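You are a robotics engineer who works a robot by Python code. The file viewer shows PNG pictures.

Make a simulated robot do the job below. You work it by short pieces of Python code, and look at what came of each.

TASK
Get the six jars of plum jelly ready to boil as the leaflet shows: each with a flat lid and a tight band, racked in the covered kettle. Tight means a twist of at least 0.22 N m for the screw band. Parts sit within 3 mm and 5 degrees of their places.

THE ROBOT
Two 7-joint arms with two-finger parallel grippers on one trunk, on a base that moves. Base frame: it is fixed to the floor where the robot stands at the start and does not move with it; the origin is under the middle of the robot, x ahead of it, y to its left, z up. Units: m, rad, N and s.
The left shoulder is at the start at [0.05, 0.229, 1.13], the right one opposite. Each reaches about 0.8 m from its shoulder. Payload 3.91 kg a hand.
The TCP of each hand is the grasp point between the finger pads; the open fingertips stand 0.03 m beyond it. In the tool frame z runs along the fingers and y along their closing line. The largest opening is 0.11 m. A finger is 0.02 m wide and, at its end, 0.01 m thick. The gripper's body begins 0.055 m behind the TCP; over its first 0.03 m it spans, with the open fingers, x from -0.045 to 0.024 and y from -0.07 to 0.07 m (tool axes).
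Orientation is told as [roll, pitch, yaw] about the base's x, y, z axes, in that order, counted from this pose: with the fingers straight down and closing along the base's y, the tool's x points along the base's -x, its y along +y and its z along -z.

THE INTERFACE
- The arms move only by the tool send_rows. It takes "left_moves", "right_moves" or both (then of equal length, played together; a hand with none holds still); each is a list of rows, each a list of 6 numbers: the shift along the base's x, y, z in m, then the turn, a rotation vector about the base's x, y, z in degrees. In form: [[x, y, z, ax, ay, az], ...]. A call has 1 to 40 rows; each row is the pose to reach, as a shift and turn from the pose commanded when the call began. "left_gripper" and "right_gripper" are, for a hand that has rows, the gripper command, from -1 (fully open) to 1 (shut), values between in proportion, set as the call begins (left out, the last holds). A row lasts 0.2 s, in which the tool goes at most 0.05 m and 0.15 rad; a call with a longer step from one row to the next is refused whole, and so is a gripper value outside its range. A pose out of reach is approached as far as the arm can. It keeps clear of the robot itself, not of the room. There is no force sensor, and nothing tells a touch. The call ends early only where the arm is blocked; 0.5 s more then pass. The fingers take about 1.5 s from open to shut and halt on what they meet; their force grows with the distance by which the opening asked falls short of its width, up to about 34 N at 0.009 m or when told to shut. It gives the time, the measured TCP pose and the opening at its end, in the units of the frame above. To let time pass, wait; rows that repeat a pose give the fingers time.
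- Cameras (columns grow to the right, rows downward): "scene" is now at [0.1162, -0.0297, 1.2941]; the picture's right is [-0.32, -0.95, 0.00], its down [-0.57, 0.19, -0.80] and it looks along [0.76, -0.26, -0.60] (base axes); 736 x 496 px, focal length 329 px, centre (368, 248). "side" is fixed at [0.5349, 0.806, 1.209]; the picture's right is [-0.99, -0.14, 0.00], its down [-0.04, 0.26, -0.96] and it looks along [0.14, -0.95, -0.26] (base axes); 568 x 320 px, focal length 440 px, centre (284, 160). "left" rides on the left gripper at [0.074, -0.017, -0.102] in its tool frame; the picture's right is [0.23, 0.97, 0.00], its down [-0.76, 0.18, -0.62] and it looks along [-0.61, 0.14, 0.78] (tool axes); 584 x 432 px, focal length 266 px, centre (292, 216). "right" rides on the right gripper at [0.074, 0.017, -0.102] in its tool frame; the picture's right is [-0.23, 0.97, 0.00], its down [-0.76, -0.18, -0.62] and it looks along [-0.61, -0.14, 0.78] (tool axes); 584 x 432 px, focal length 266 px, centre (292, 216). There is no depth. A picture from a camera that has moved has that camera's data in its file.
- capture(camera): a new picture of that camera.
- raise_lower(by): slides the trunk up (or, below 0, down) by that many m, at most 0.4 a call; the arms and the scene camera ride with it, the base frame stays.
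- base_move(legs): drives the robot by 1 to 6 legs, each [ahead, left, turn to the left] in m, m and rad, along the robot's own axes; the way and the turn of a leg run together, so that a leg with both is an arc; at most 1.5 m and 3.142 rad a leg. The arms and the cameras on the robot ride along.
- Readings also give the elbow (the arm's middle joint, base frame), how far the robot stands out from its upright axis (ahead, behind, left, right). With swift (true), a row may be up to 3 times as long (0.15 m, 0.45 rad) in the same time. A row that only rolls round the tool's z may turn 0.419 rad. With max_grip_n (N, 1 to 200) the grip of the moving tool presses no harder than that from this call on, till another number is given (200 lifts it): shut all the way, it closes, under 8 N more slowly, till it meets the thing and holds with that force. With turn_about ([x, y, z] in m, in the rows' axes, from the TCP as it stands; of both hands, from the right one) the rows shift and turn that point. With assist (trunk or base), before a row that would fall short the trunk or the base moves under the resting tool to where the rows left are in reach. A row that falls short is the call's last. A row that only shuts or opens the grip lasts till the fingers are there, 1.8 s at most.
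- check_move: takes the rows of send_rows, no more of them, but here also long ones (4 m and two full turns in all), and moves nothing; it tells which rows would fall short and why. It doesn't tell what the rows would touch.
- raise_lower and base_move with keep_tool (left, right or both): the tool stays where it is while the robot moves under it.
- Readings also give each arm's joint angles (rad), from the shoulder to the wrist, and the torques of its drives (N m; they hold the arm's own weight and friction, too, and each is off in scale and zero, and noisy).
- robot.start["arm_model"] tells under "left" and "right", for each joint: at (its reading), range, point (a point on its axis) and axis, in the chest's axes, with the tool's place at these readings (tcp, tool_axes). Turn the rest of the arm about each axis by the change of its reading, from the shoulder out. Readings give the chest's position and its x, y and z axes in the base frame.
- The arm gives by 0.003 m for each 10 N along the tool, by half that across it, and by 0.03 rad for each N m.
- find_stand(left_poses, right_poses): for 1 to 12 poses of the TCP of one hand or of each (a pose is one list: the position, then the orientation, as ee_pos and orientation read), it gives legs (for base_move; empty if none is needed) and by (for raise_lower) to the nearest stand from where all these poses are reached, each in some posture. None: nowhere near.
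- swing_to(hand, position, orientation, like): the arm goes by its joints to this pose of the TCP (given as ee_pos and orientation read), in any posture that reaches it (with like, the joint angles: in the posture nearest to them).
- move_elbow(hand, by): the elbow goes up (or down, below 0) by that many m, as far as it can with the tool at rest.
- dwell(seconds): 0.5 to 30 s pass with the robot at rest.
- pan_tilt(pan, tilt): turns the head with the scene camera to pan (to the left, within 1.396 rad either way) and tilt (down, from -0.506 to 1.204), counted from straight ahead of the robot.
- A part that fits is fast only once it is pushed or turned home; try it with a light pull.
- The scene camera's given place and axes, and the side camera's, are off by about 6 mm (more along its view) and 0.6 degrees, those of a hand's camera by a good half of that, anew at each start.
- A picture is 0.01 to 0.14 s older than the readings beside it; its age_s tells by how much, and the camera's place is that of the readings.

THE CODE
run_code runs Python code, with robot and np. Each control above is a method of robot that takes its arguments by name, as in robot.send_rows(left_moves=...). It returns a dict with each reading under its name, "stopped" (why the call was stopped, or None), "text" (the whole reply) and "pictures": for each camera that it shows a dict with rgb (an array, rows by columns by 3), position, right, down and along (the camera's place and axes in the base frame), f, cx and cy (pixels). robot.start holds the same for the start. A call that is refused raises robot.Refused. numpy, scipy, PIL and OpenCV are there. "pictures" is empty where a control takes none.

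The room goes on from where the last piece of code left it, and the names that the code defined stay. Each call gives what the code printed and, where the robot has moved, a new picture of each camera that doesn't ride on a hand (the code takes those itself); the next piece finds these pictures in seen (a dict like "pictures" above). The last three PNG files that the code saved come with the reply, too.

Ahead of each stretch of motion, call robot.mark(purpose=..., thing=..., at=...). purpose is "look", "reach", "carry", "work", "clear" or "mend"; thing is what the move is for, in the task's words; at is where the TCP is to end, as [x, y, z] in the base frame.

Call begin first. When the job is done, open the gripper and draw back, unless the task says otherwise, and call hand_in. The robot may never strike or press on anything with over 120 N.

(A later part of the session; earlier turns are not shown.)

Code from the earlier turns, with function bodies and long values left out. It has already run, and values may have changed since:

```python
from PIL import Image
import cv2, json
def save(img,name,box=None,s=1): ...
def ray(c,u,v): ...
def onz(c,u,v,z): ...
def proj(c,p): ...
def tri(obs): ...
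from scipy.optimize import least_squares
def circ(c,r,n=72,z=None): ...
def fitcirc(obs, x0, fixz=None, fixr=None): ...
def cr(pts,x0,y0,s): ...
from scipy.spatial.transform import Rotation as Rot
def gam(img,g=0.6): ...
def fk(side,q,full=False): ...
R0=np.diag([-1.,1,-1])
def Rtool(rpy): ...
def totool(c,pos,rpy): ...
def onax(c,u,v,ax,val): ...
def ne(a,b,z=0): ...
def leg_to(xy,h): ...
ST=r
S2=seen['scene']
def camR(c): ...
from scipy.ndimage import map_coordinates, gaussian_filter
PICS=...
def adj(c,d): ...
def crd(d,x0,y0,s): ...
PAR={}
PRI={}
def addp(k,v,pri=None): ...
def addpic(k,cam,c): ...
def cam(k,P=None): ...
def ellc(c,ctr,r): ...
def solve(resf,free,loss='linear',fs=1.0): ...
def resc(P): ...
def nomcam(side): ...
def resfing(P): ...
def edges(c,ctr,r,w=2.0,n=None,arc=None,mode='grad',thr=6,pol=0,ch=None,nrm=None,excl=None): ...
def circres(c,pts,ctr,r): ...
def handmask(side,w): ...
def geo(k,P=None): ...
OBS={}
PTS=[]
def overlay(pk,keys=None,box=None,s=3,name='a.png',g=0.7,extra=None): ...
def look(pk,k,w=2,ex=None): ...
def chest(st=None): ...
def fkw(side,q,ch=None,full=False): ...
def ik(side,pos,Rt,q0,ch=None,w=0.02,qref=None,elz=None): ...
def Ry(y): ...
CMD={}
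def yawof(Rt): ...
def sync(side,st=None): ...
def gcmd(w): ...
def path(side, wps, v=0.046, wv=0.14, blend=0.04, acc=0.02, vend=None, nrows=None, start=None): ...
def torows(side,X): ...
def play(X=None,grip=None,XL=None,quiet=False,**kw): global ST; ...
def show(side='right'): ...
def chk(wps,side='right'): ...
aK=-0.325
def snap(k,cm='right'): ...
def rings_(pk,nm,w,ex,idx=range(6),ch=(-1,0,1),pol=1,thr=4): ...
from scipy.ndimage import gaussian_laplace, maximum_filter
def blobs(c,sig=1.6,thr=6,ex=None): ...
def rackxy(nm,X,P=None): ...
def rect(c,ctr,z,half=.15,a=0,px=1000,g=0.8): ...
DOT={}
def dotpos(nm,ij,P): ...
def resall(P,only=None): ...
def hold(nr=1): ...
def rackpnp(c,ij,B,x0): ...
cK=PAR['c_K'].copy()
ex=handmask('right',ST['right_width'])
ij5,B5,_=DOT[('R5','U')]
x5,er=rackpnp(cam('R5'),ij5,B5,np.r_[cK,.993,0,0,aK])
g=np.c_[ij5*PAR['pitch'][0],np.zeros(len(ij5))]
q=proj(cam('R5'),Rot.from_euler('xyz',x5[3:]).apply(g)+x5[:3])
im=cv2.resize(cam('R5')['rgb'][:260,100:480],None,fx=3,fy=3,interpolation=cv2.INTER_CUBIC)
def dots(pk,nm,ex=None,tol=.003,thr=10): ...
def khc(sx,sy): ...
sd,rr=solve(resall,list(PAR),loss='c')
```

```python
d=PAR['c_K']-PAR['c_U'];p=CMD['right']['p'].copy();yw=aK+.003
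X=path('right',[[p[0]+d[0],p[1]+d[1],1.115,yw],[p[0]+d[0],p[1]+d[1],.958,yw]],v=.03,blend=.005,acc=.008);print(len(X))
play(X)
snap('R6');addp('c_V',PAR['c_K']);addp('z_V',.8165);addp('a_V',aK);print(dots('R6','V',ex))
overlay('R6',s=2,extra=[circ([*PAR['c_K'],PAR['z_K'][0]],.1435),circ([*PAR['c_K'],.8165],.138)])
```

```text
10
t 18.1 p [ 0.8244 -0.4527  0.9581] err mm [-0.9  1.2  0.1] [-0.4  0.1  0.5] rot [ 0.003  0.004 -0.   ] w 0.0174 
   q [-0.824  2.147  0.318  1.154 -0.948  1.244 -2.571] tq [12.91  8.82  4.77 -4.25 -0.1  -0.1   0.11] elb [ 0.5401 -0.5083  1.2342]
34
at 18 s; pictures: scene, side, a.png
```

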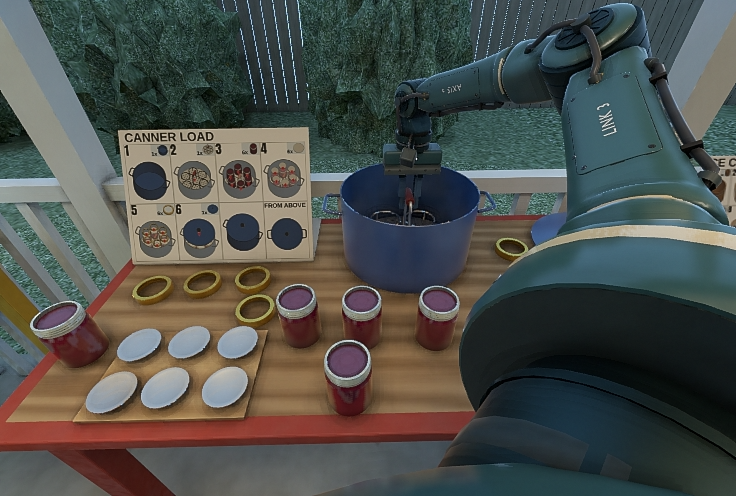

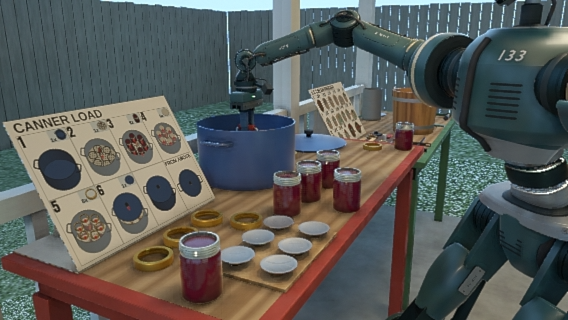

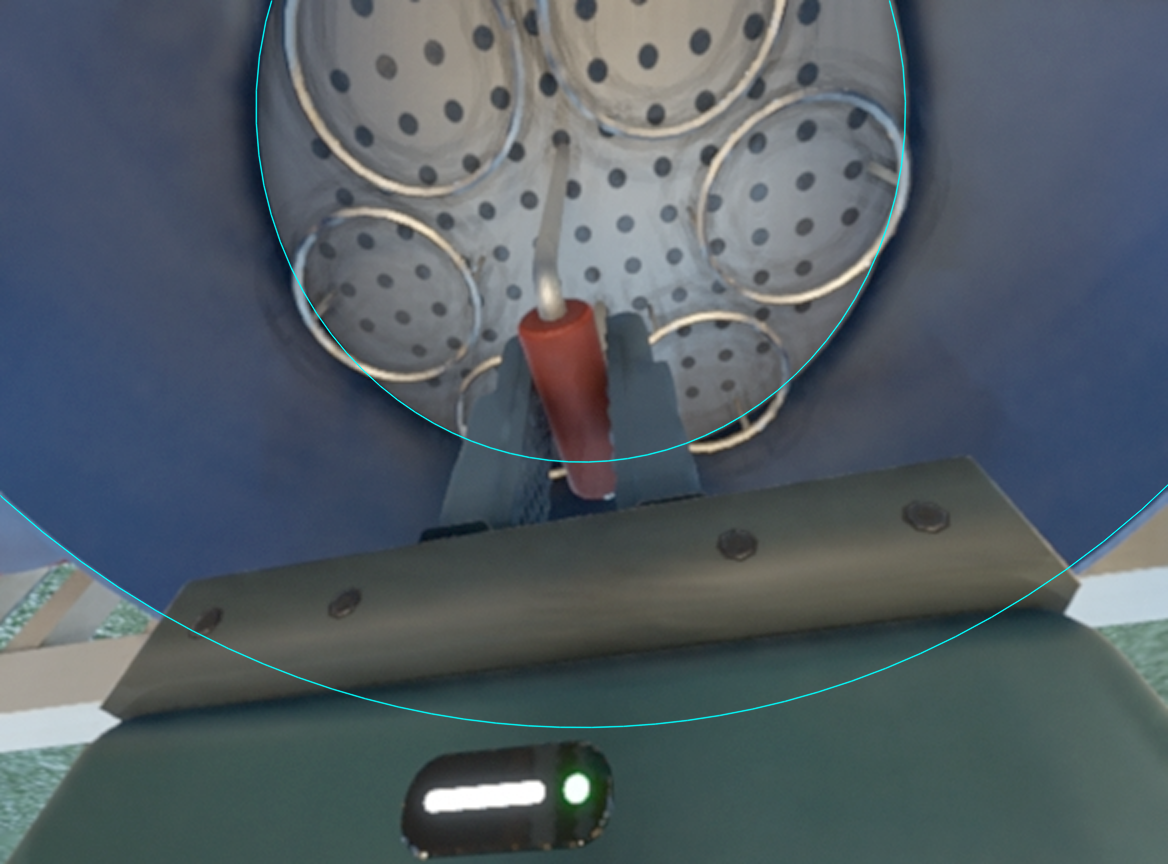

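```python
c=cam('R6');addp('r_Ki',.1425)
pts=edges(c,[*PAR['c_K'],PAR['z_K'][0]],.1425,5,n=500,pol=1,excl=ex,thr=3);OBS[('R6',('K','Ki'))]=(pts,1.0);print(len(pts))
PRI['r_Ki']=(np.array([.1424]),np.array([.0007]))
sd,rr=solve(resall,list(PAR),loss='c')
for k in ['c_K','z_K','r_K','r_Ki','c_V','z_V','a_V','p_R6']:print(k,PAR[k],sd[k])
overlay('R6',box=(0,230,100,320),s=8);overlay('R6',box=(500,220,584,310),s=8,name='b.png')
```

```text
22
c_K [ 0.8261 -0.4529] [0.001  0.0007]
z_K [0.969] [0.0015]
r_K [0.1435] [0.0004]
r_Ki [0.1426] [0.0006]
c_V [ 0.8264 -0.453 ] [0.0009 0.0006]
z_V [0.817] [0.0016]
a_V [-0.3228] [0.0018]
p_R6 [-0.0004 -0.0003  0.0003 -0.0001 -0.0006 -0.0004] [0.0006 0.0007 0.0007 0.0011 0.0011 0.0012]
at 18 s; pictures: a.png, b.png
```

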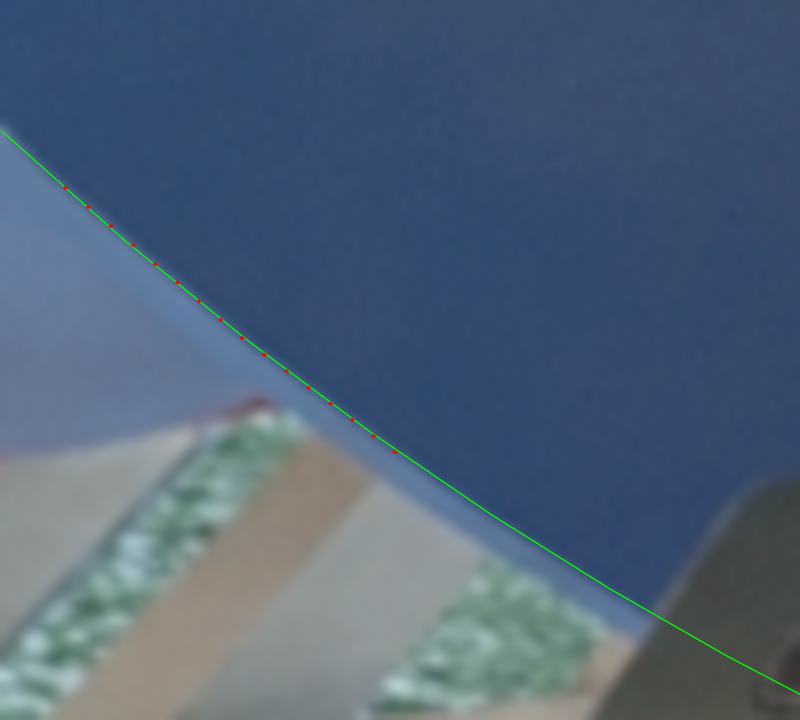

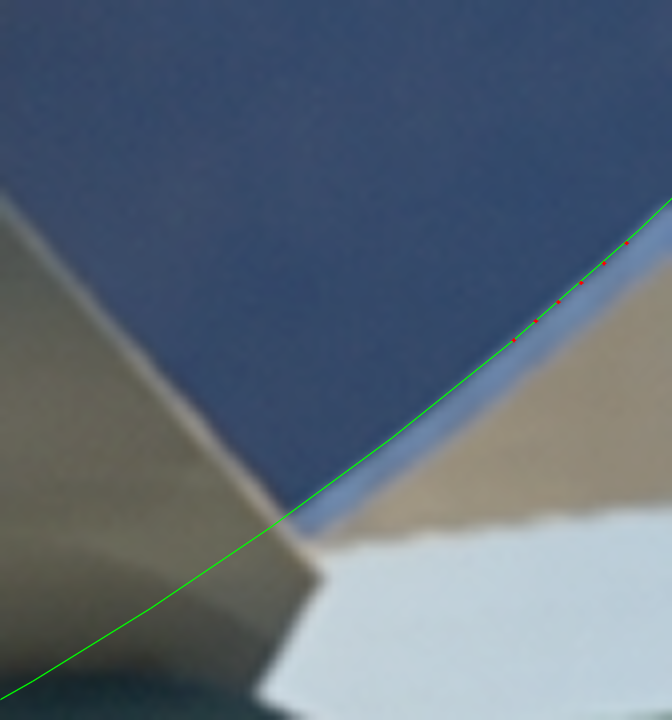

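```python
p=CMD['right']['p'].copy();yw=CMD['right']['yaw']-.001
play(path('right',[[p[0]-.0002,p[1],.9455,yw]],v=.006,acc=.006))
robot.mark(purpose='clear',thing='rack',at=[float(p[0]),float(p[1]),1.05])
play(hold(1),grip=gcmd(.045))
play(path('right',[[p[0]-.0002,p[1],1.0,yw],[p[0]-.03,p[1]-.005,1.06,yw-.05]],blend=.03),grip=gcmd(.045))
snap('R7');ex=handmask('right',ST['right_width']);addp('c_W',PAR['c_K']);addp('z_W',.806);addp('a_W',aK);print(dots('R7','W',ex))
c=cam('R7');OBS[('R7',('K','Ki'))]=(edges(c,[*PAR['c_K'],PAR['z_K'][0]],.1425,3,n=200,pol=1,excl=ex,thr=3),1.0)
sd,rr=solve(resall,list(PAR),loss='c')
for k in ['c_K','z_K','r_Ki','c_W','z_W','a_W','p_R7']:print(k,PAR[k],sd[k])
overlay('R7',s=2,extra=[circ(*geo((('W',i),'ring'))) for i in range(6)])
print(tri([(cam('D'),180+1122/5,80+216/5),(cam('R3'),-22,142)]),onz(cam('D'),180+1122/5,80+216/5,.898))
```

```text
t 19.0 p [ 0.8237 -0.4524  0.9487] err mm [-1.4  1.5  3.2] [-0.5  1.   3.4] rot [-0.001  0.001  0.002] w 0.0174 
   q [-0.843  2.145  0.318  1.161 -0.949  1.218 -2.566] tq [12.22  7.1   4.28 -3.54  0.06 -0.14  0.06] elb [ 0.545  -0.5096  1.2292]
t 20.1 p [ 0.8238 -0.4532  0.9464] err mm [-1.3  0.7  0.9] [-1.6  1.1  1.4] rot [-0.001  0.001  0.002] w 0.0457 
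   q [-0.843  2.143  0.316  1.168 -0.953  1.213 -2.562] tq [11.29  7.17  4.   -3.82 -0.05 -0.02  0.06] elb [ 0.545  -0.5124  1.2305]
t 21.5 p [ 0.7932 -0.4603  1.0606] err mm [-2.1 -1.4  0.6] [-2.5 -1.4  2.5] rot [-0.002 -0.001 -0.002] w 0.0457 
   q [-0.471  2.126  0.25   1.255 -1.019  1.475 -2.461] tq [ 9.   10.31  4.81 -3.83  0.    0.03  0.08] elb [ 0.502  -0.5365  1.269 ]
47
c_K [ 0.8265 -0.4531] [0.0008 0.0006]
z_K [0.9689] [0.0015]
r_Ki [0.1424] [0.0005]
c_W [ 0.8246 -0.4525] [0.0008 0.0006]
z_W [0.8073] [0.0017]
a_W [-0.3213] [0.0019]
p_R7 [-0.0002 -0.0002 -0.0002  0.0001 -0.0002 -0.0001] [0.0005 0.0005 0.0007 0.0011 0.0011 0.0012]
(array([ 0.3219, -0.8896,  0.8923]), [array([-2.4,  0.3]), array([-12. ,  -7.2])]) [ 0.3161 -0.8668  0.898 ]
at 22 s; pictures: scene, side, a.png
```

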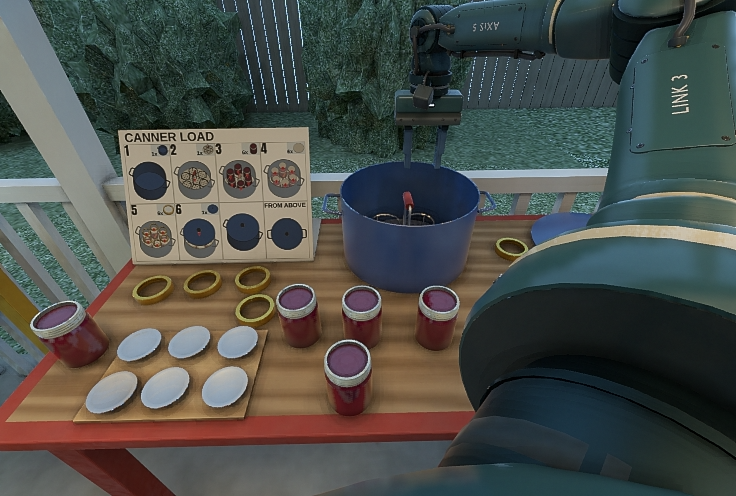

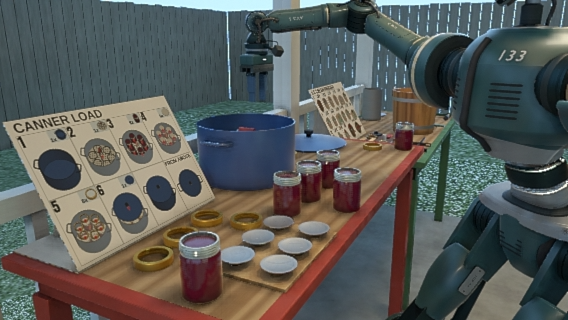

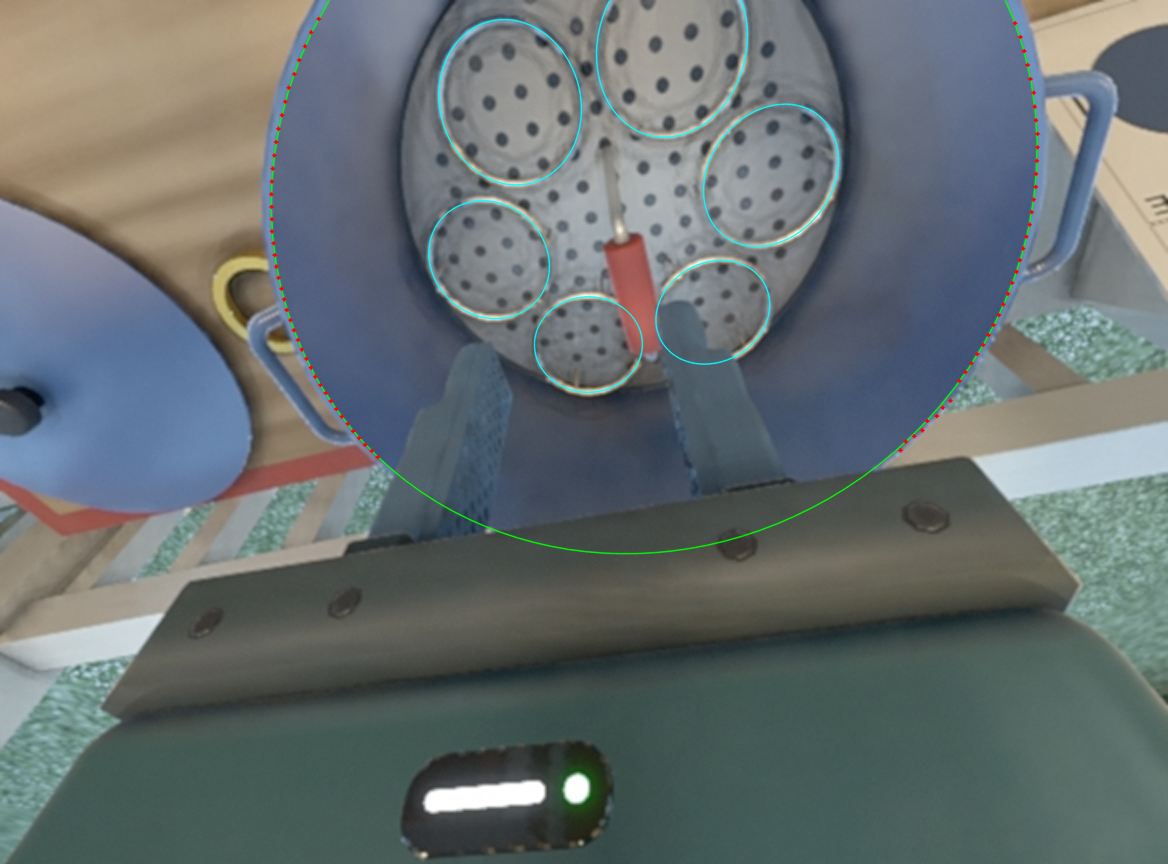

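```python
save(gam(cam('R3')['rgb']),'a.png',(0,40,100,160),8)
save(gam(cam('R3')['rgb']),'b.png',(470,10,584,130),8)
print(PAR['c_j4'],PAR['z_j'],PAR['z_T'])
overlay('S3',box=(310,275,480,425),s=7,name='c.png',extra=[circ([*PAR['c_'+j],z],r_) for j in('jF','j4') for z,r_ in((.803,.033),(.878,.034),(.8975,.0318))])
```

```text
[ 0.5798 -0.3966] [0.8977] [0.8038]
at 22 s; pictures: a.png, b.png, c.png
```

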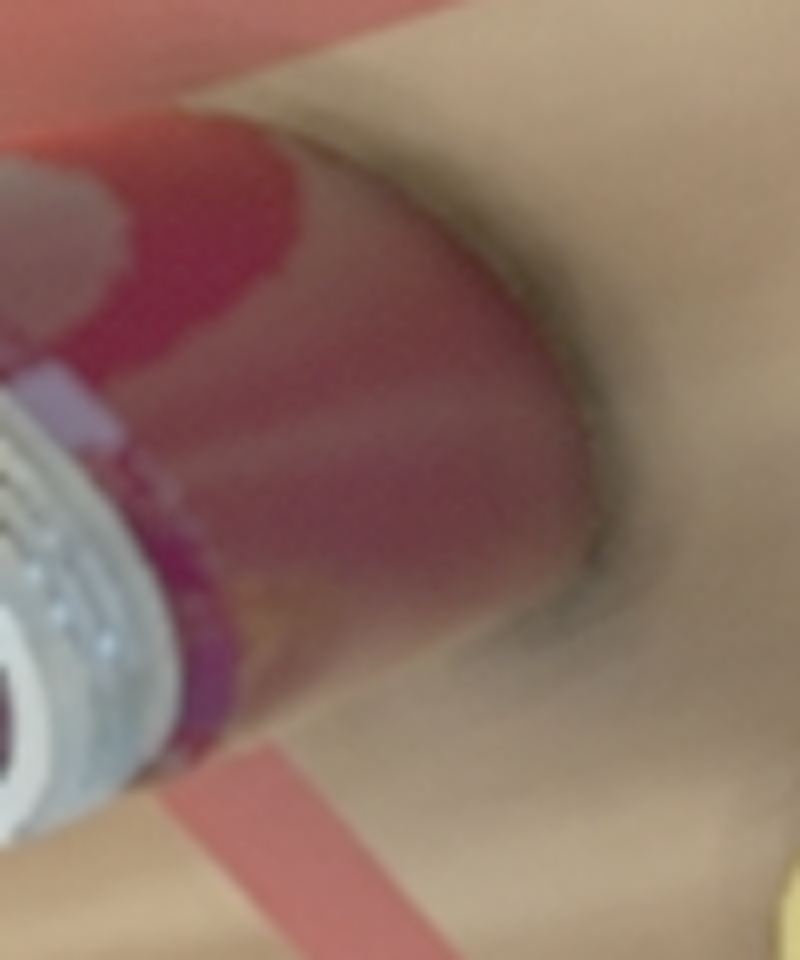

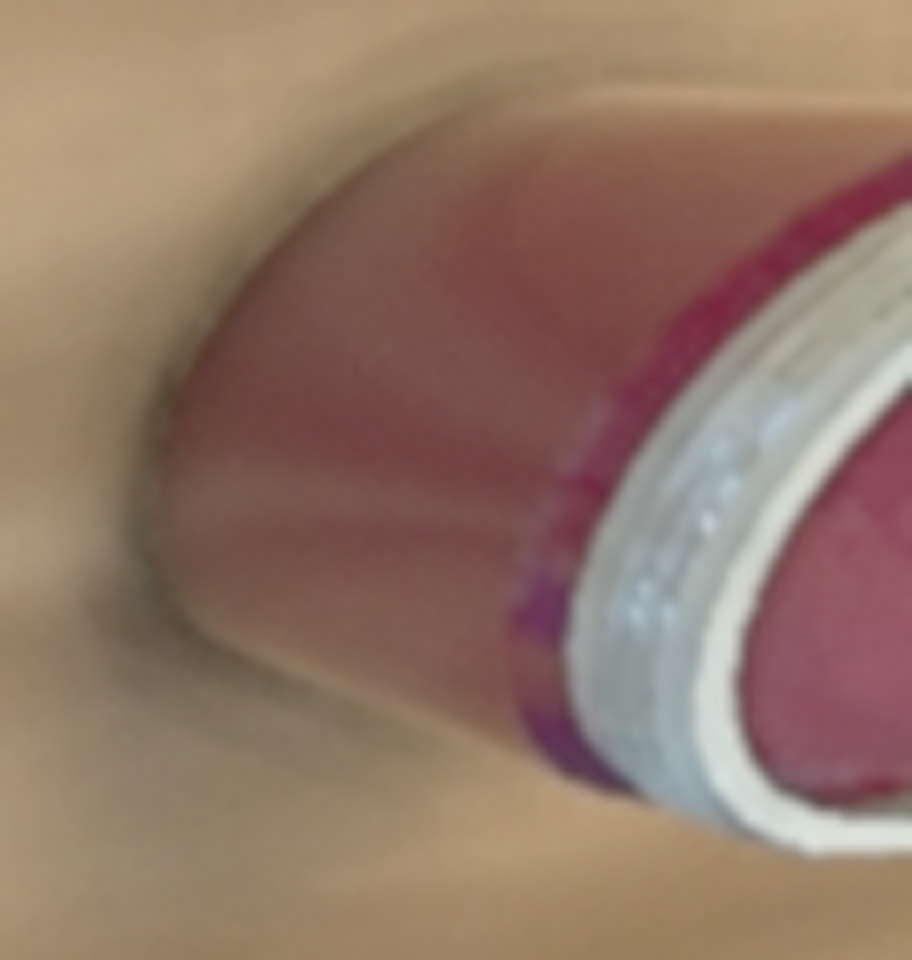

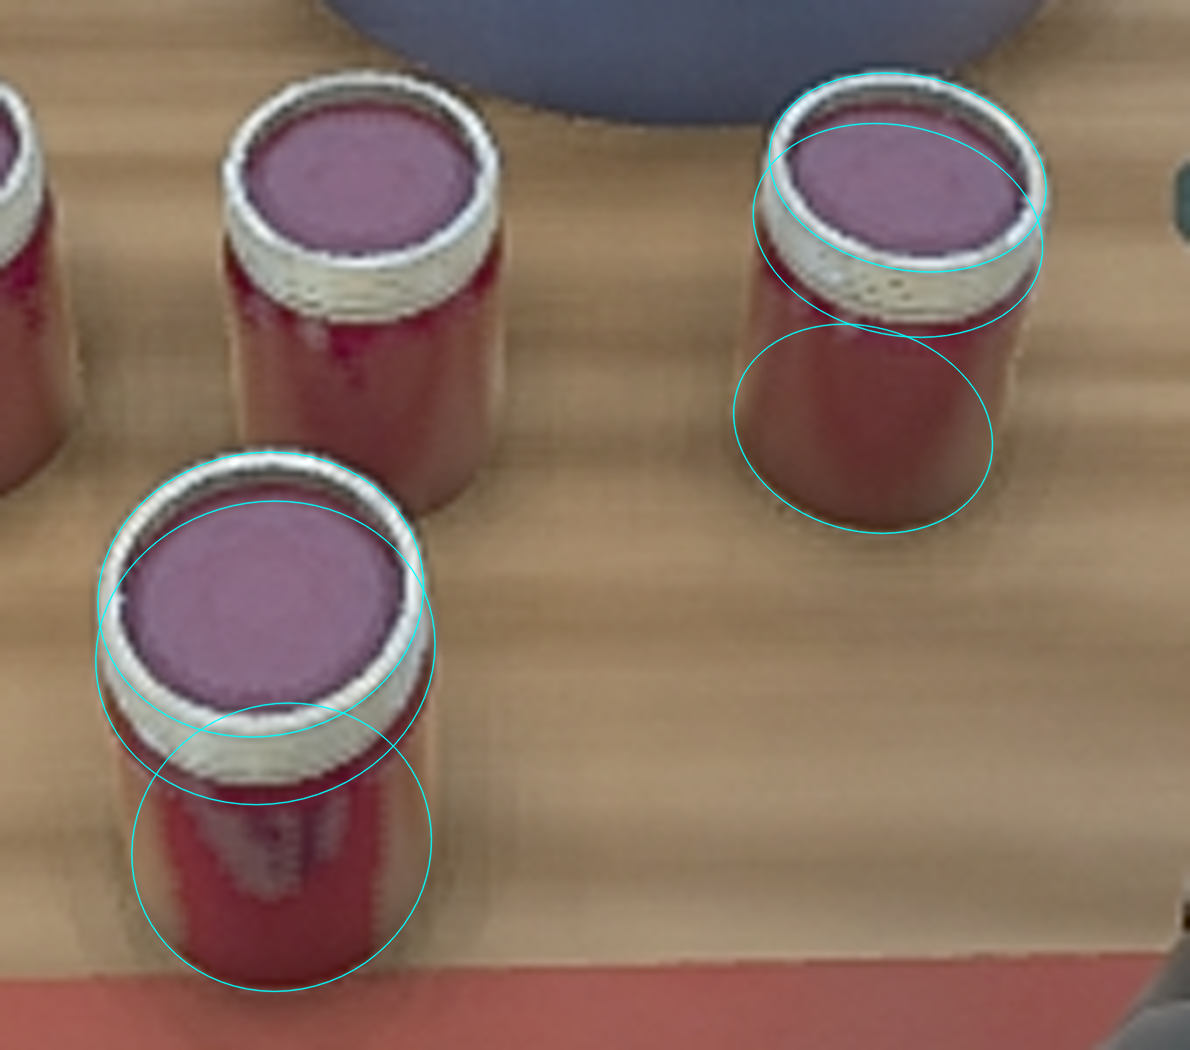

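```python
c=cam('R3')
b4=cr([(490,95),(380,150),(280,245),(205,345),(165,440),(160,540),(195,615)],470,10,8)
print('j4 bottom',fitcirc([(c,b4)],[.58,-.397,.805,.0335],fixz=.806,fixr=.0335),PAR['c_j4'])
b6=cr([(230,115),(340,160),(440,230),(520,315),(580,420),(598,510)],0,40,8)
x6,er=fitcirc([(c,b6)],[.32,-.9,.805,.0335],fixz=.806,fixr=.0335);print(x6,er)
t6=cr([(0,600),(35,660),(50,730),(42,800),(5,840)],0,40,8);print(fitcirc([(c,t6)],[.32,-.9,.8977,.0318],fixz=.8977,fixr=.0318))
addp('c_j6',x6[:2])
sh=chest()[0]+chest()[1]@[.05,-.229,0];print(sh,np.linalg.norm(x6[:2]-sh[:2]))
def ringc(i): return np.array(geo((('W',i),'ring'))[0][:2])
for y in(-.9,-.5,0.):
    chk([[.6,-.6,1.05,-.35],[*x6[:2],.97,y],[*x6[:2],.905,y],[*x6[:2],1.0,y],[.6,-.66,1.1,-.33],[*ringc(4),1.1,aK],[*ringc(4),.91,aK]])
```

```text
j4 bottom (array([ 0.5791, -0.3971,  0.806 ,  0.0335]), np.float64(0.22469430960735426)) [ 0.5798 -0.3966]
[ 0.3193 -0.808   0.806   0.0335] 7.1175011316159456
(array([ 0.314 , -0.8633,  0.8977,  0.0318]), np.float64(0.16931990577415212))
[ 0.3045 -0.3391  1.1296] 0.46914376088704857
right hand would fall short: row 2, 3, 4, 5 (row 2: joint 2, 6 at its end (1 is at the shoulder); short by 0.118 m and 0.175 rad; another posture of the arm reaches the last pose; with assist the robot looks for a place from which the rows are in reach)
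right hand would fall short: row 2, 3, 4, 5 (row 2: joint 2, 7 at its end (1 is at the shoulder); short by 0.145 m and 0.052 rad; another posture of the arm reaches the last pose; with assist the robot looks for a place from which the rows are in reach)
right hand would fall short: row 2, 3, 4, 5 (row 2: joint 6, 7 at its end (1 is at the shoulder); short by 0.223 m and 0.227 rad; another posture of the arm reaches the last pose; with assist the robot looks for a place from which the rows are in reach)
at 22 s; pictures: scene, side
```

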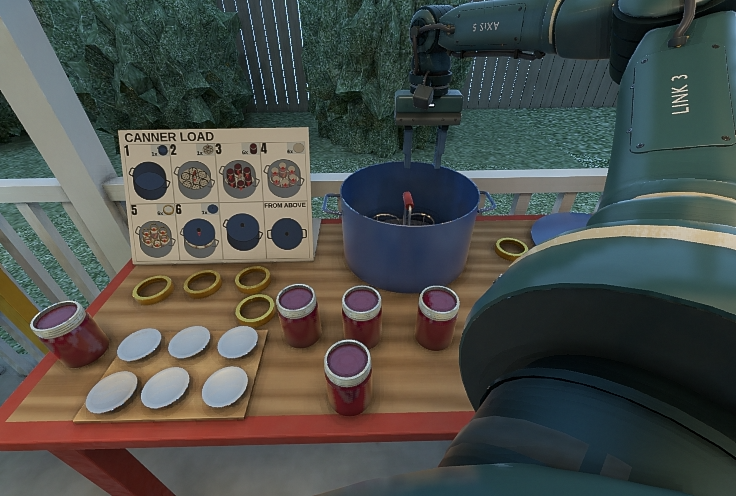

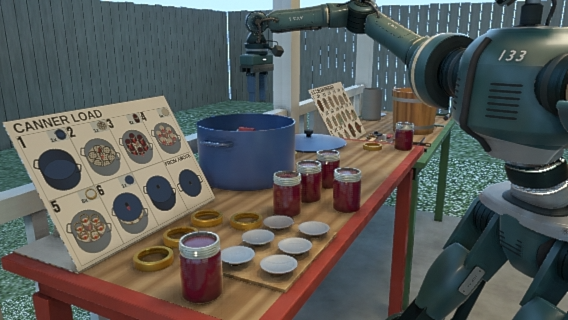

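```python
PAR['c_j6']=np.array([.3145,-.864]);j6=PAR['c_j6']
def sim(X,q=None,side='right',ch=None,pr=True):
    q=np.array(ST[side+'_joint angles']) if q is None else q;worst=0;ez=9
    for x in X:
        q,er,el=ik(side,x[:3],Ry(x[3]),q,ch);worst=max(worst,er);ez=min(ez,el[2])
    if pr: print('q',q,'err',round(worst,4),'min elbow z',round(ez,3),'elb',el)
    return q
for y in(-1.2,-.9,-.5):
    X=path('right',[[.62,-.78,1.04,-.35+.5*(y+.35)],[*j6,.98,y]],blend=.18);q=sim(X)
    chk(list(X)+[[*j6,.905,y]])
```

```text
q [ 1.0984  2.5456 -1.7901  1.1739 -1.0079  1.3129 -2.982 ] err 0.0043 min elbow z 1.237 elb [ 0.1877 -0.6059  1.2375]
every row is in reach
q [ 1.5813  2.5456 -1.4302  1.2734 -1.6682  1.7283 -2.982 ] err 0.0302 min elbow z 1.13 elb [ 0.1655 -0.6168  1.1298]
right hand would fall short: row 14, 15, 16, 17, 18 (row 14: joint 7 at its end (1 is at the shoulder); short by 0.022 m and 0.0 rad; another posture of the arm reaches the last pose; with assist the robot looks for a place from which the rows are in reach)
q [ 1.3688  2.5456 -1.5729  1.5057 -1.5698  1.512  -2.982 ] err 0.0788 min elbow z 1.153 elb [ 0.1702 -0.6148  1.1788]
right hand would fall short: row 10, 11, 12, 13, 14, 15, 16, 17, 18 (row 10: joint 7 at its end (1 is at the shoulder); short by 0.045 m and 0.0 rad; another posture of the arm reaches the last pose; with assist the robot looks for a place from which the rows are in reach)
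at 22 s; pictures: scene, side
```

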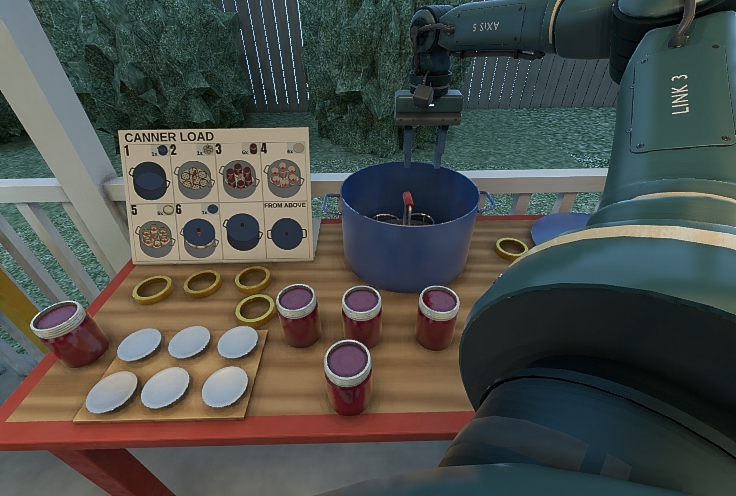

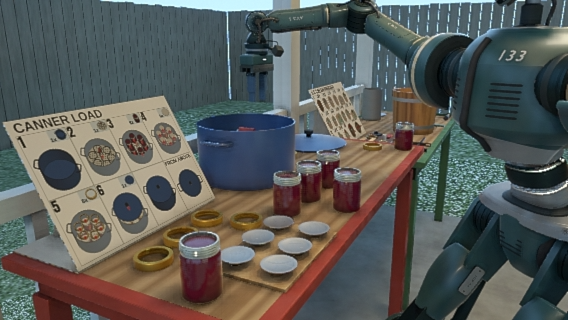

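```python
def clear(i,psi,w,nb=.0361,ctr=None):
    c=ringc(i) if ctr is None else ctr;ux=np.array([np.cos(psi),np.sin(psi)]);uy=np.array([-ux[1],ux[0]]);a=PAR['a_W'][0];u=np.array([np.cos(a),np.sin(a)])
    def pts(th): return np.array([c+ux*x+uy*s*(w/2+y) for s in(1,-1) for x in np.linspace(-.01,.01,5) for y in(0,th/2,th)])
    tip,up=pts(.010),pts(.0148)
    dn=min(np.linalg.norm(tip-ringc((i+k)%6),axis=1).min() for k in(1,-1))-nb
    dw=.1424-np.linalg.norm(up-PAR['c_K'],axis=1).max()
    dl=min(np.linalg.norm(up-(PAR['c_W']+u*t),axis=1).min()-(.003 if abs(t)>.026 else .0088) for t in np.r_[np.linspace(-.025,.025,11),-.038,.038,-.032,.032])
    return np.array([dn,dw,dl])*1e3
for i in range(6):
    print(i,[(d,round(clear(i,aK+np.radians(d),.081).min())) for d in range(30,-151,-15)])
    print('   closed min',np.min([clear(i,p_,.071) for p_ in np.linspace(0,np.pi,90)],0))
```

```text
0 [(30, 4), (15, -1), (0, -1), (-15, -1), (-30, -3), (-45, -2), (-60, 1), (-75, 2), (-90, 4), (-105, -1), (-120, -1), (-135, -1), (-150, 4)]
   closed min [3.2322 6.9907 2.0898]
1 [(30, 2), (15, 0), (0, 1), (-15, 1), (-30, 3), (-45, -1), (-60, -1), (-75, -1), (-90, 4), (-105, -1), (-120, -1), (-135, -1), (-150, 2)]
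   closed min [ 3.2328  5.2365 25.8427]
2 [(30, -3), (15, -1), (0, -1), (-15, -1), (-30, 4), (-45, -1), (-60, -1), (-75, -1), (-90, 0), (-105, -1), (-120, -1), (-135, -2), (-150, -3)]
   closed min [3.2322 3.4578 2.0499]
3 [(30, 4), (15, -1), (0, -1), (-15, -1), (-30, -3), (-45, -2), (-60, -1), (-75, -1), (-90, 0), (-105, -1), (-120, -1), (-135, -1), (-150, 4)]
   closed min [3.2322 3.396  2.0898]
4 [(30, 2), (15, 0), (0, 1), (-15, 0), (-30, 2), (-45, -1), (-60, -1), (-75, -1), (-90, 4), (-105, -1), (-120, -1), (-135, -1), (-150, 2)]
   closed min [ 3.2328  5.111  25.8427]
5 [(30, -3), (15, -1), (0, -1), (-15, -1), (-30, 4), (-45, -1), (-60, -1), (-75, -1), (-90, 4), (-105, 2), (-120, 0), (-135, -2), (-150, -3)]
   closed min [3.2322 6.9273 2.0499]
at 22 s; pictures: none, as the robot has not moved
```

```python
robot.mark(purpose='reach',thing='jar of plum jelly (far right)',at=[float(j6[0]),float(j6[1]),.914])
X=path('right',[[.62,-.78,1.04,-.85],[*j6,.972,-1.4]],blend=.18);print(len(X));sim(X);chk(list(X)+[[*j6,.914,-1.4]])
play(X,grip=gcmd(.085))
def lookjar(pk,nm,w=(6,2,1.2),free=()):
    ex=handmask('right',PICS[pk][1]['w'])
    for w_ in w:
        look(pk,nm,min(w_,3),ex) if w_<=3 else None
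        look(pk,(nm,nm[0]+'i'),w_,ex)
        solve(lambda P:resall(P,[pk]),['c_'+nm]+list(free),loss='c')
    return PAR['c_'+nm].copy()
snap('R8');print(lookjar('R8','j6'));overlay('R8',s=2)
```

```text
17
q [ 1.0402  2.5456 -1.8564  1.2007 -0.9134  1.2355 -2.8209] err 0.0 min elbow z 1.245 elb [ 0.1929 -0.6032  1.2491]
every row is in reach
t 25.4 p [ 0.3135 -0.862   0.971 ] err mm [-1.  2. -1.] [-1.3  2.4 -1.1] rot [ 0.003 -0.002 -0.   ] w 0.0851 
   q [ 1.061  2.56  -1.841  1.213 -0.942  1.248 -2.808] tq [-9.42  6.19  4.08 -4.05  0.02  0.06  0.11] elb [ 0.189  -0.6055  1.2446]
[ 0.3127 -0.8642]
at 25 s; pictures: scene, side, a.png
```

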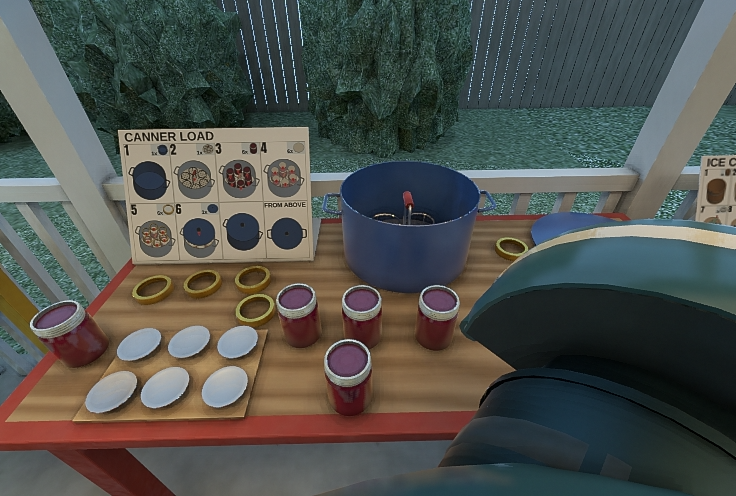

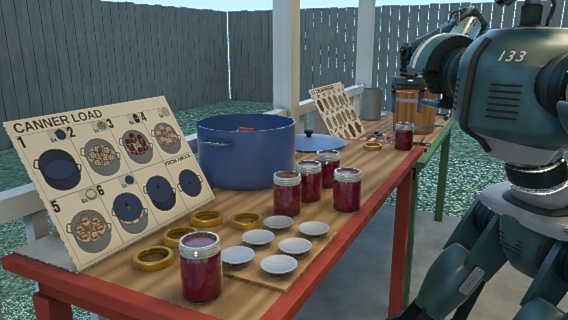

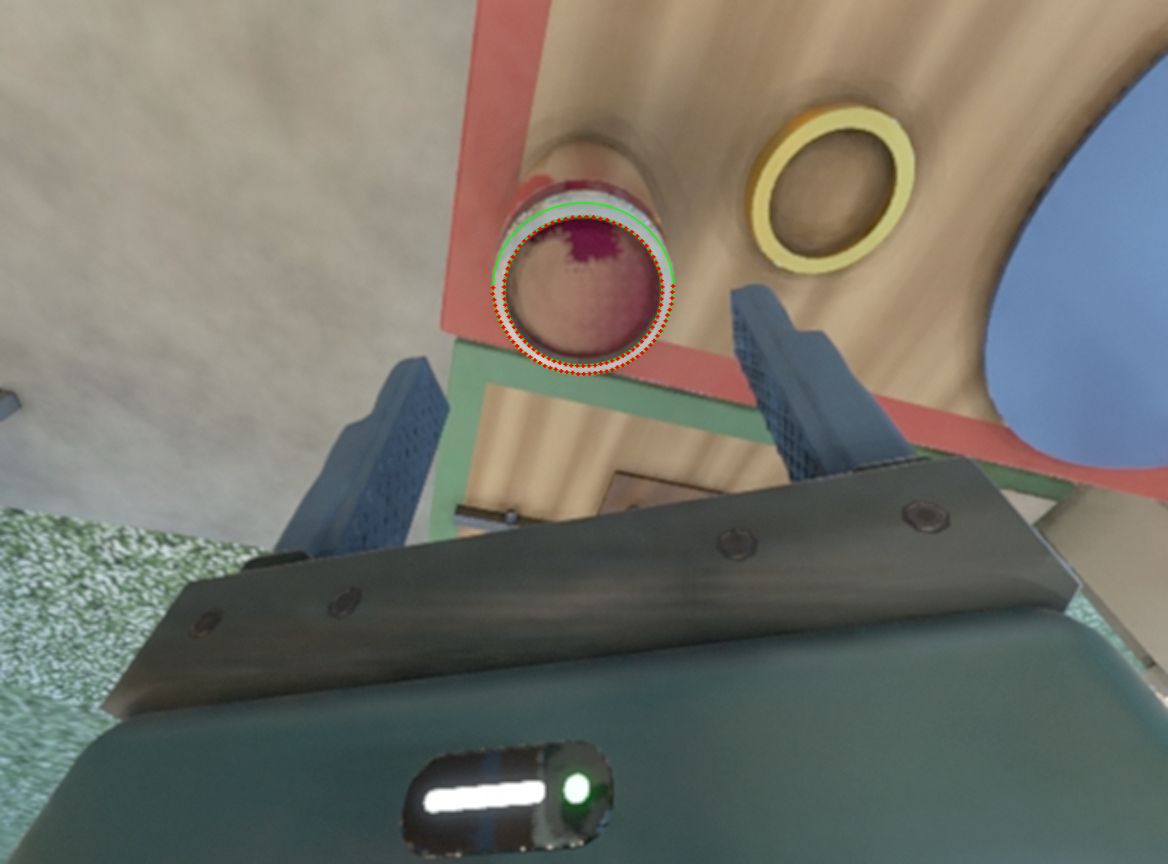

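```python
CMD['right']['p']=CMD['right']['p']+[-.0009,.0006,0]
lookjar('R8','b6',(2,1.2))
sd,rr=solve(resall,list(PAR),loss='c')
for k in ['z_j','r_j','r_ji','z_b','r_b','z_l','z_W','z_T','z_K','c_j6','c_b6','m_right','f_z','c_K','c_W']:print(k,PAR[k],sd[k])
j6=PAR['c_j6'].copy();ZJ=PAR['z_j'][0]+.0167
play(path('right',[[j6[0],j6[1]-.0005,ZJ,-1.4]],v=.03,acc=.012),grip=gcmd(.078))
play(hold(1),grip=1)
def toolcam(c): 
    o=adj(nomcam('right'),PAR['m_right']);o['rgb']=c['rgb'];return o
def flipcam(c):
    # camera in a tool frame with z up (x ahead, y left), TCP at the origin
    o=toolcam(c)
    for k in('position','right','down','along'): o[k]=R0@o[k]
    return o
def inhand(c,kind,x0,ws=(6,2,1.2),name=None):
    t=flipcam(c);ex=handmask('right',c['w']);x=np.array(x0,float)
    ri=PAR['r_'+kind+'i'][0] if kind in 'jb' else None;ro=PAR['r_'+kind][0]
    for w in ws:
        ob=[]
        if ri: ob.append((edges(t,x,ri,w,pol=1,ch=(0,1,0),excl=ex),ri))
        if kind=='l': ob.append((edges(t,x,ro,w,excl=ex,thr=3),ro))
        elif w<=3: ob.append((edges(t,x,ro,w,pol=-1,ch=(0,1,0),arc=(0,1.2),excl=ex),ro))
        s=least_squares(lambda x:np.concatenate([circres(t,p_,x,r_) for p_,r_ in ob if len(p_)]),x,loss='cauchy',f_scale=.4,x_scale=.001);x=s.x
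    if name:
        im=cv2.resize(gam(c['rgb'],.75)[60:290,150:440],None,fx=4,fy=4,interpolation=cv2.INTER_CUBIC)
        for p_,r_ in ob:
            cv2.polylines(im,[np.round(((proj(t,circ(x,r_,90))-[150,60])*4-.5)*16).astype(np.int32)],True,(0,255,0),1,cv2.LINE_AA,4)
            for q in p_: cv2.circle(im,tuple(int(v) for v in np.round(((q-[150,60])*4-.5)*16)),24,(255,0,0),-1,cv2.LINE_AA,4)
        Image.fromarray(im).save(name)
    return x,round(float(np.median(np.abs(s.fun))),2),len(s.fun)
c=snap('R9');print(inhand(c,'j',[0,0,-.0167],name='a.png'))
```

```text
z_j [0.8976] [0.0015]
r_j [0.0318] [0.0001]
r_ji [0.0278] [0.0001]
z_b [0.8152] [0.0016]
r_b [0.036] [0.0001]
z_l [0.824] [0.0015]
z_W [0.8071] [0.0017]
z_T [0.8037] [0.0016]
z_K [0.969] [0.0015]
c_j6 [ 0.3136 -0.8637] [0.0006 0.0008]
c_b6 [ 0.429  -0.8584] [0.0006 0.0008]
m_right [ 0.0017  0.001  -0.0023  0.0065 -0.0029  0.002 ] [0.0002 0.0008 0.0012 0.0011 0.001  0.0009]
f_z [0.0286] [0.0013]
c_K [ 0.8264 -0.4533] [0.0008 0.0006]
c_W [ 0.8244 -0.4527] [0.0008 0.0006]
t 26.8 p [ 0.3139 -0.8643  0.9141] err mm [ 0.3 -0.1 -0.2] [-0.  -0.6 -0.4] rot [ 0.003 -0.002 -0.002] w 0.0782 
   q [ 1.164  2.505 -1.955  1.196 -0.986  1.152 -2.798] tq [-9.53  4.78  3.94 -3.71 -0.09 -0.12  0.1 ] elb [ 0.1902 -0.6162  1.2169]
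t 27.8 p [ 0.3141 -0.8644  0.914 ] err mm [ 0.5 -0.2 -0.3] [-0.  -0.7 -0.4] rot [ 0.003 -0.002 -0.002] w 0.064 
   q [ 1.164  2.505 -1.955  1.196 -0.986  1.152 -2.796] tq [-9.93  5.15  4.11 -3.52 -0.03 -0.05  0.05] elb [ 0.1902 -0.6162  1.2169]
(array([-0.0001,  0.    , -0.016 ]), 0.21, 120)
at 28 s; pictures: scene, side, a.png
```

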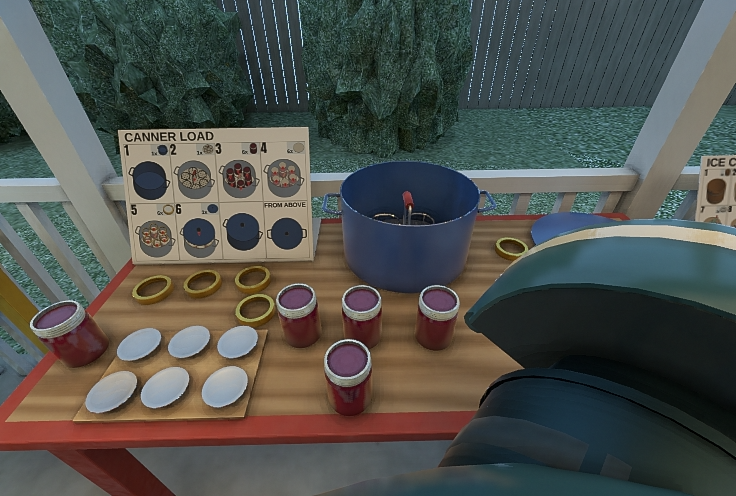

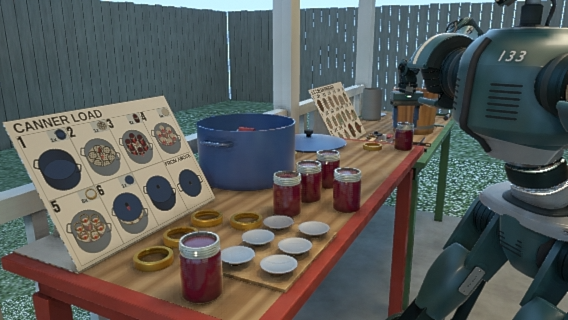

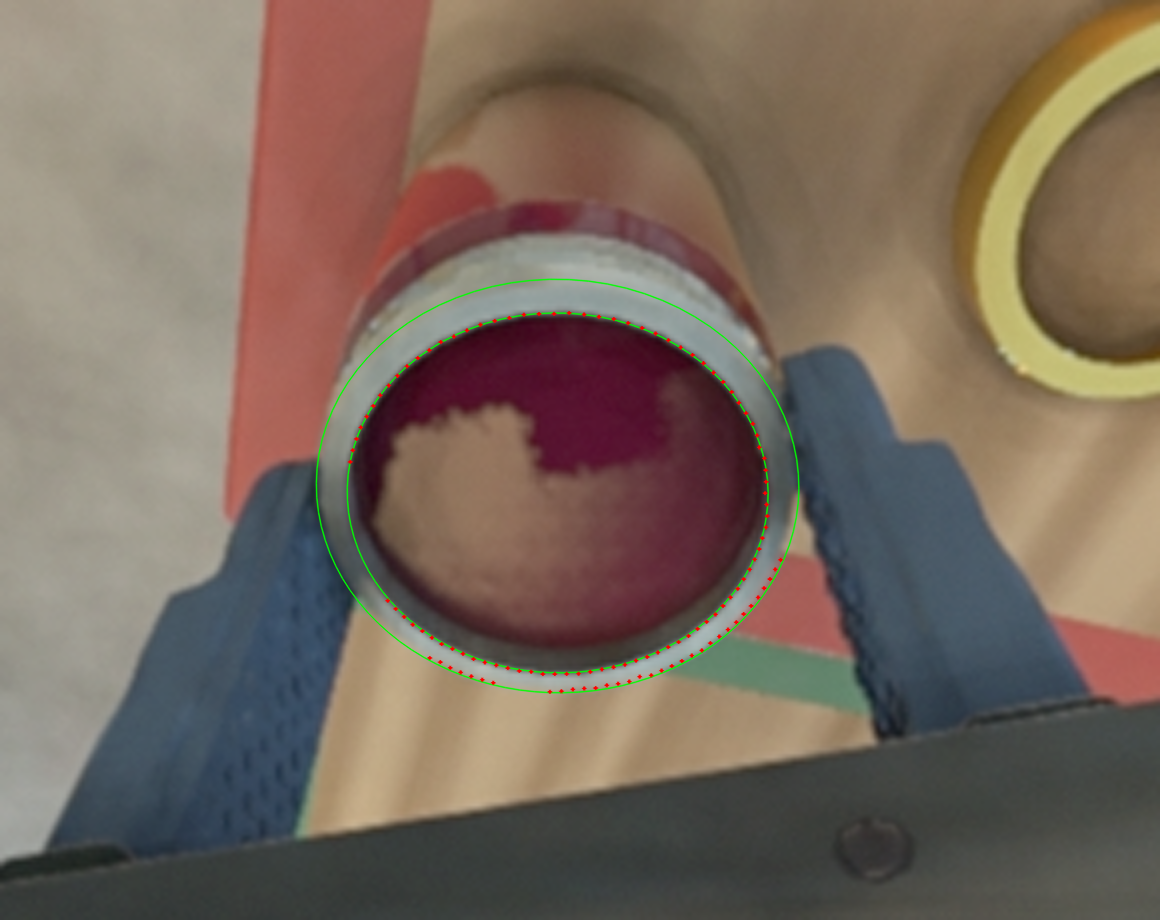

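```python
rc=ringc(4);psi=aK-np.radians(30)
robot.mark(purpose='carry',thing='jar into the rack',at=[float(rc[0]),float(rc[1]),.919])
X=path('right',[[j6[0],j6[1],1.03,-1.4],[.60,-.80,1.105,-1.1],[*rc,1.105,psi],[*rc,.965,psi]],v=.042,blend=[.07,.15,.05],acc=.012);print(len(X));sim(X);chk(X)
play(X)
def tcp_of(c):
    nc=nomcam('right');Rt=camR(c)@camR(nc).T;return np.array(c['position'])-Rt@nc['position'],Rt
def inrack(pk,kind='j',z0=-.016,name='a.png',nm='W'):
    c=PICS[pk][1];x,er,npt=inhand(c,kind,[0,0,z0])
    ex=handmask('right',c['w']).astype(np.uint8);t=flipcam(c)
    if kind=='j': cv2.fillConvexPoly(ex,cv2.convexHull(proj(t,np.r_[circ(x,.037),circ(x-[0,0,.097],.037)]).astype(np.int32)),1)
    nd=dots(pk,nm,ex>0)
    solve(lambda P:resall(P,[pk]),['p_'+pk],loss='c')
    cc=cam(pk);Rt=camR(cc)@camR(t).T;p=np.array(cc['position'])-Rt@t['position']
    top=p+Rt@x;return x,top,Rt,nd,p
snap('R10');x,top,Rt,nd,p=inrack('R10');bot=top+Rt@[0,0,-.096]
print('inhand',x,'dots',nd,'top-ring',(top[:2]-rc)*1e3,'bot-ring',(bot[:2]-rc)*1e3,bot[2],'tcp-cmd',(p-CMD['right']['p'])*1e3,PAR['p_R10'])
overlay('R10',s=2,extra=[circ(*geo((('W',i),'ring'))) for i in range(6)]+[circ(bot,.0335)])
```

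```text
24
q [-0.6112  2.2562 -0.2437  1.1682 -0.563   1.1039 -2.366 ] err 0.0 min elbow z 1.22 elb [ 0.5232 -0.5035  1.2749]
every row is in reach
t 33.0 p [ 0.7958 -0.5341  0.9653] err mm [-1.4  0.2  0.3] [0.2 0.1 0.9] rot [0.004 0.003 0.002] w 0.0 
   q [-0.579  2.155 -0.115  1.176 -0.754  1.162 -2.276] tq [ 9.34 10.05  3.29 -4.35 -0.13 -0.15  0.11] elb [ 0.5132 -0.5264  1.2611]
inhand [-0.0068  0.0018  0.0063] dots 19 top-ring [-5.5697  8.5619] bot-ring [-5.856   9.0494] 0.8749443166596768 tcp-cmd [-2.4696  2.2861 -0.42  ] [ 0.0003 -0.0001 -0.001   0.0002  0.0008  0.0001]
at 33 s; pictures: scene, side, a.png
```

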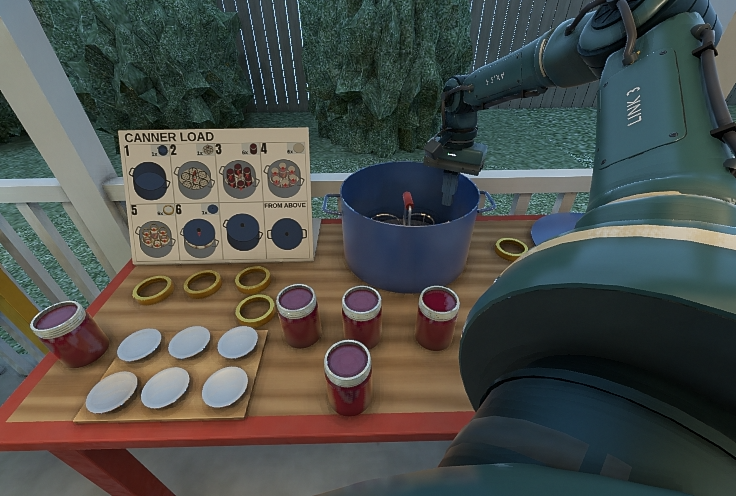

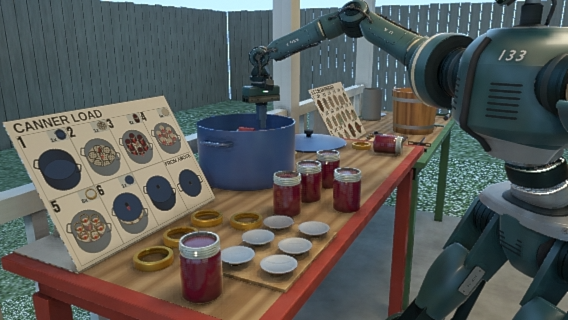

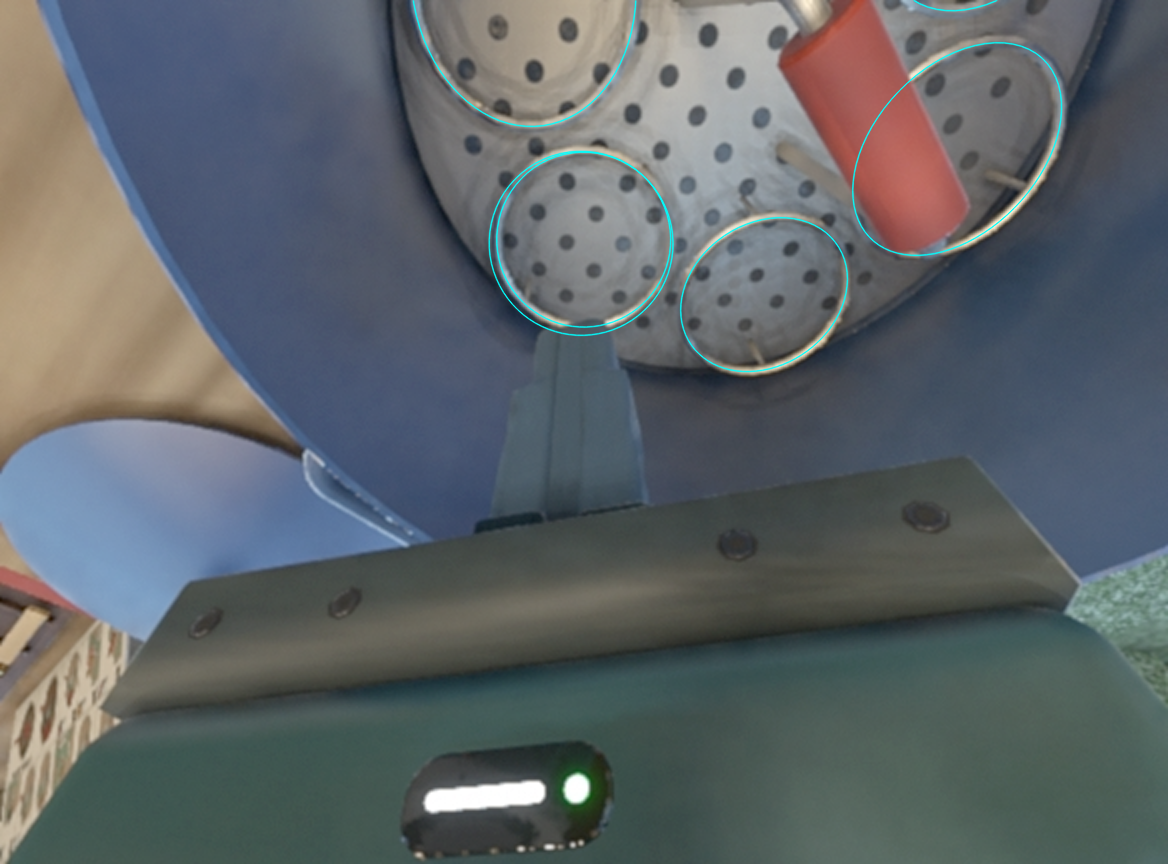

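```python
DOT.pop(('R10','W'))
d1=robot.capture(camera='side')['pictures']['side']
save(gam(seen['side']['rgb'],.8),'a.png',(330,110,440,180),12)
save(gam(d1['rgb'],.8),'b.png',(330,110,440,180),12)
print(ST['text']);print(X[:8])
```

```text
t: 33.0
left_ee_pos: [0.1924, 0.3596, 1.01]
left_orientation: [0.0, -0.007, 0.903]
left_width: 0.11
left_joint angles: [1.908, 1.887, -1.571, 2.225, 1.684, -1.883, 0.812]
left_joint torques: [1.33, -4.39, 6.25, -1.16, 0.07, -0.1, 0.05]
left_elbow: [-0.0879, 0.3134, 1.1037]
right_ee_pos: [0.7958, -0.5341, 0.9653]
right_orientation: [0.0, 0.005, -0.847]
right_width: 0.0
right_joint angles: [-0.579, 2.155, -0.115, 1.176, -0.754, 1.162, -2.276]
right_joint torques: [9.34, 10.05, 3.29, -4.35, -0.13, -0.15, 0.11]
right_elbow: [0.5132, -0.5264, 1.2611]
right joints allow a turn about the tool's z of: [5.76, -0.873]
trunk travel left (down, up): [-0.35, 0.153]
robot x, y, heading: [0.1598, -0.1546, 0.447]
stands out: [0.47, 0.295, 0.586, 0.665]
chest position: [0.1615, -0.1551, 1.1314]
chest axes: [[0.9017, 0.4324, 0.0], [-0.4324, 0.9017, 0.0001], [0.0001, -0.0001, 1.0]]
head pan, tilt: [-0.801, 0.658]
[[ 0.3136 -0.8642  0.9215 -1.4   ]
 [ 0.3136 -0.8641  0.9397 -1.4   ]
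 [ 0.3139 -0.8639  0.9692 -1.3997]
 [ 0.3238 -0.8615  1.0068 -1.3893]
 [ 0.3511 -0.8554  1.0355 -1.3607]
 [ 0.3881 -0.8471  1.0495 -1.322 ]
 [ 0.4265 -0.8386  1.0596 -1.2818]
 [ 0.4648 -0.83    1.0696 -1.2416]]
at 33 s; pictures: a.png, b.png
```

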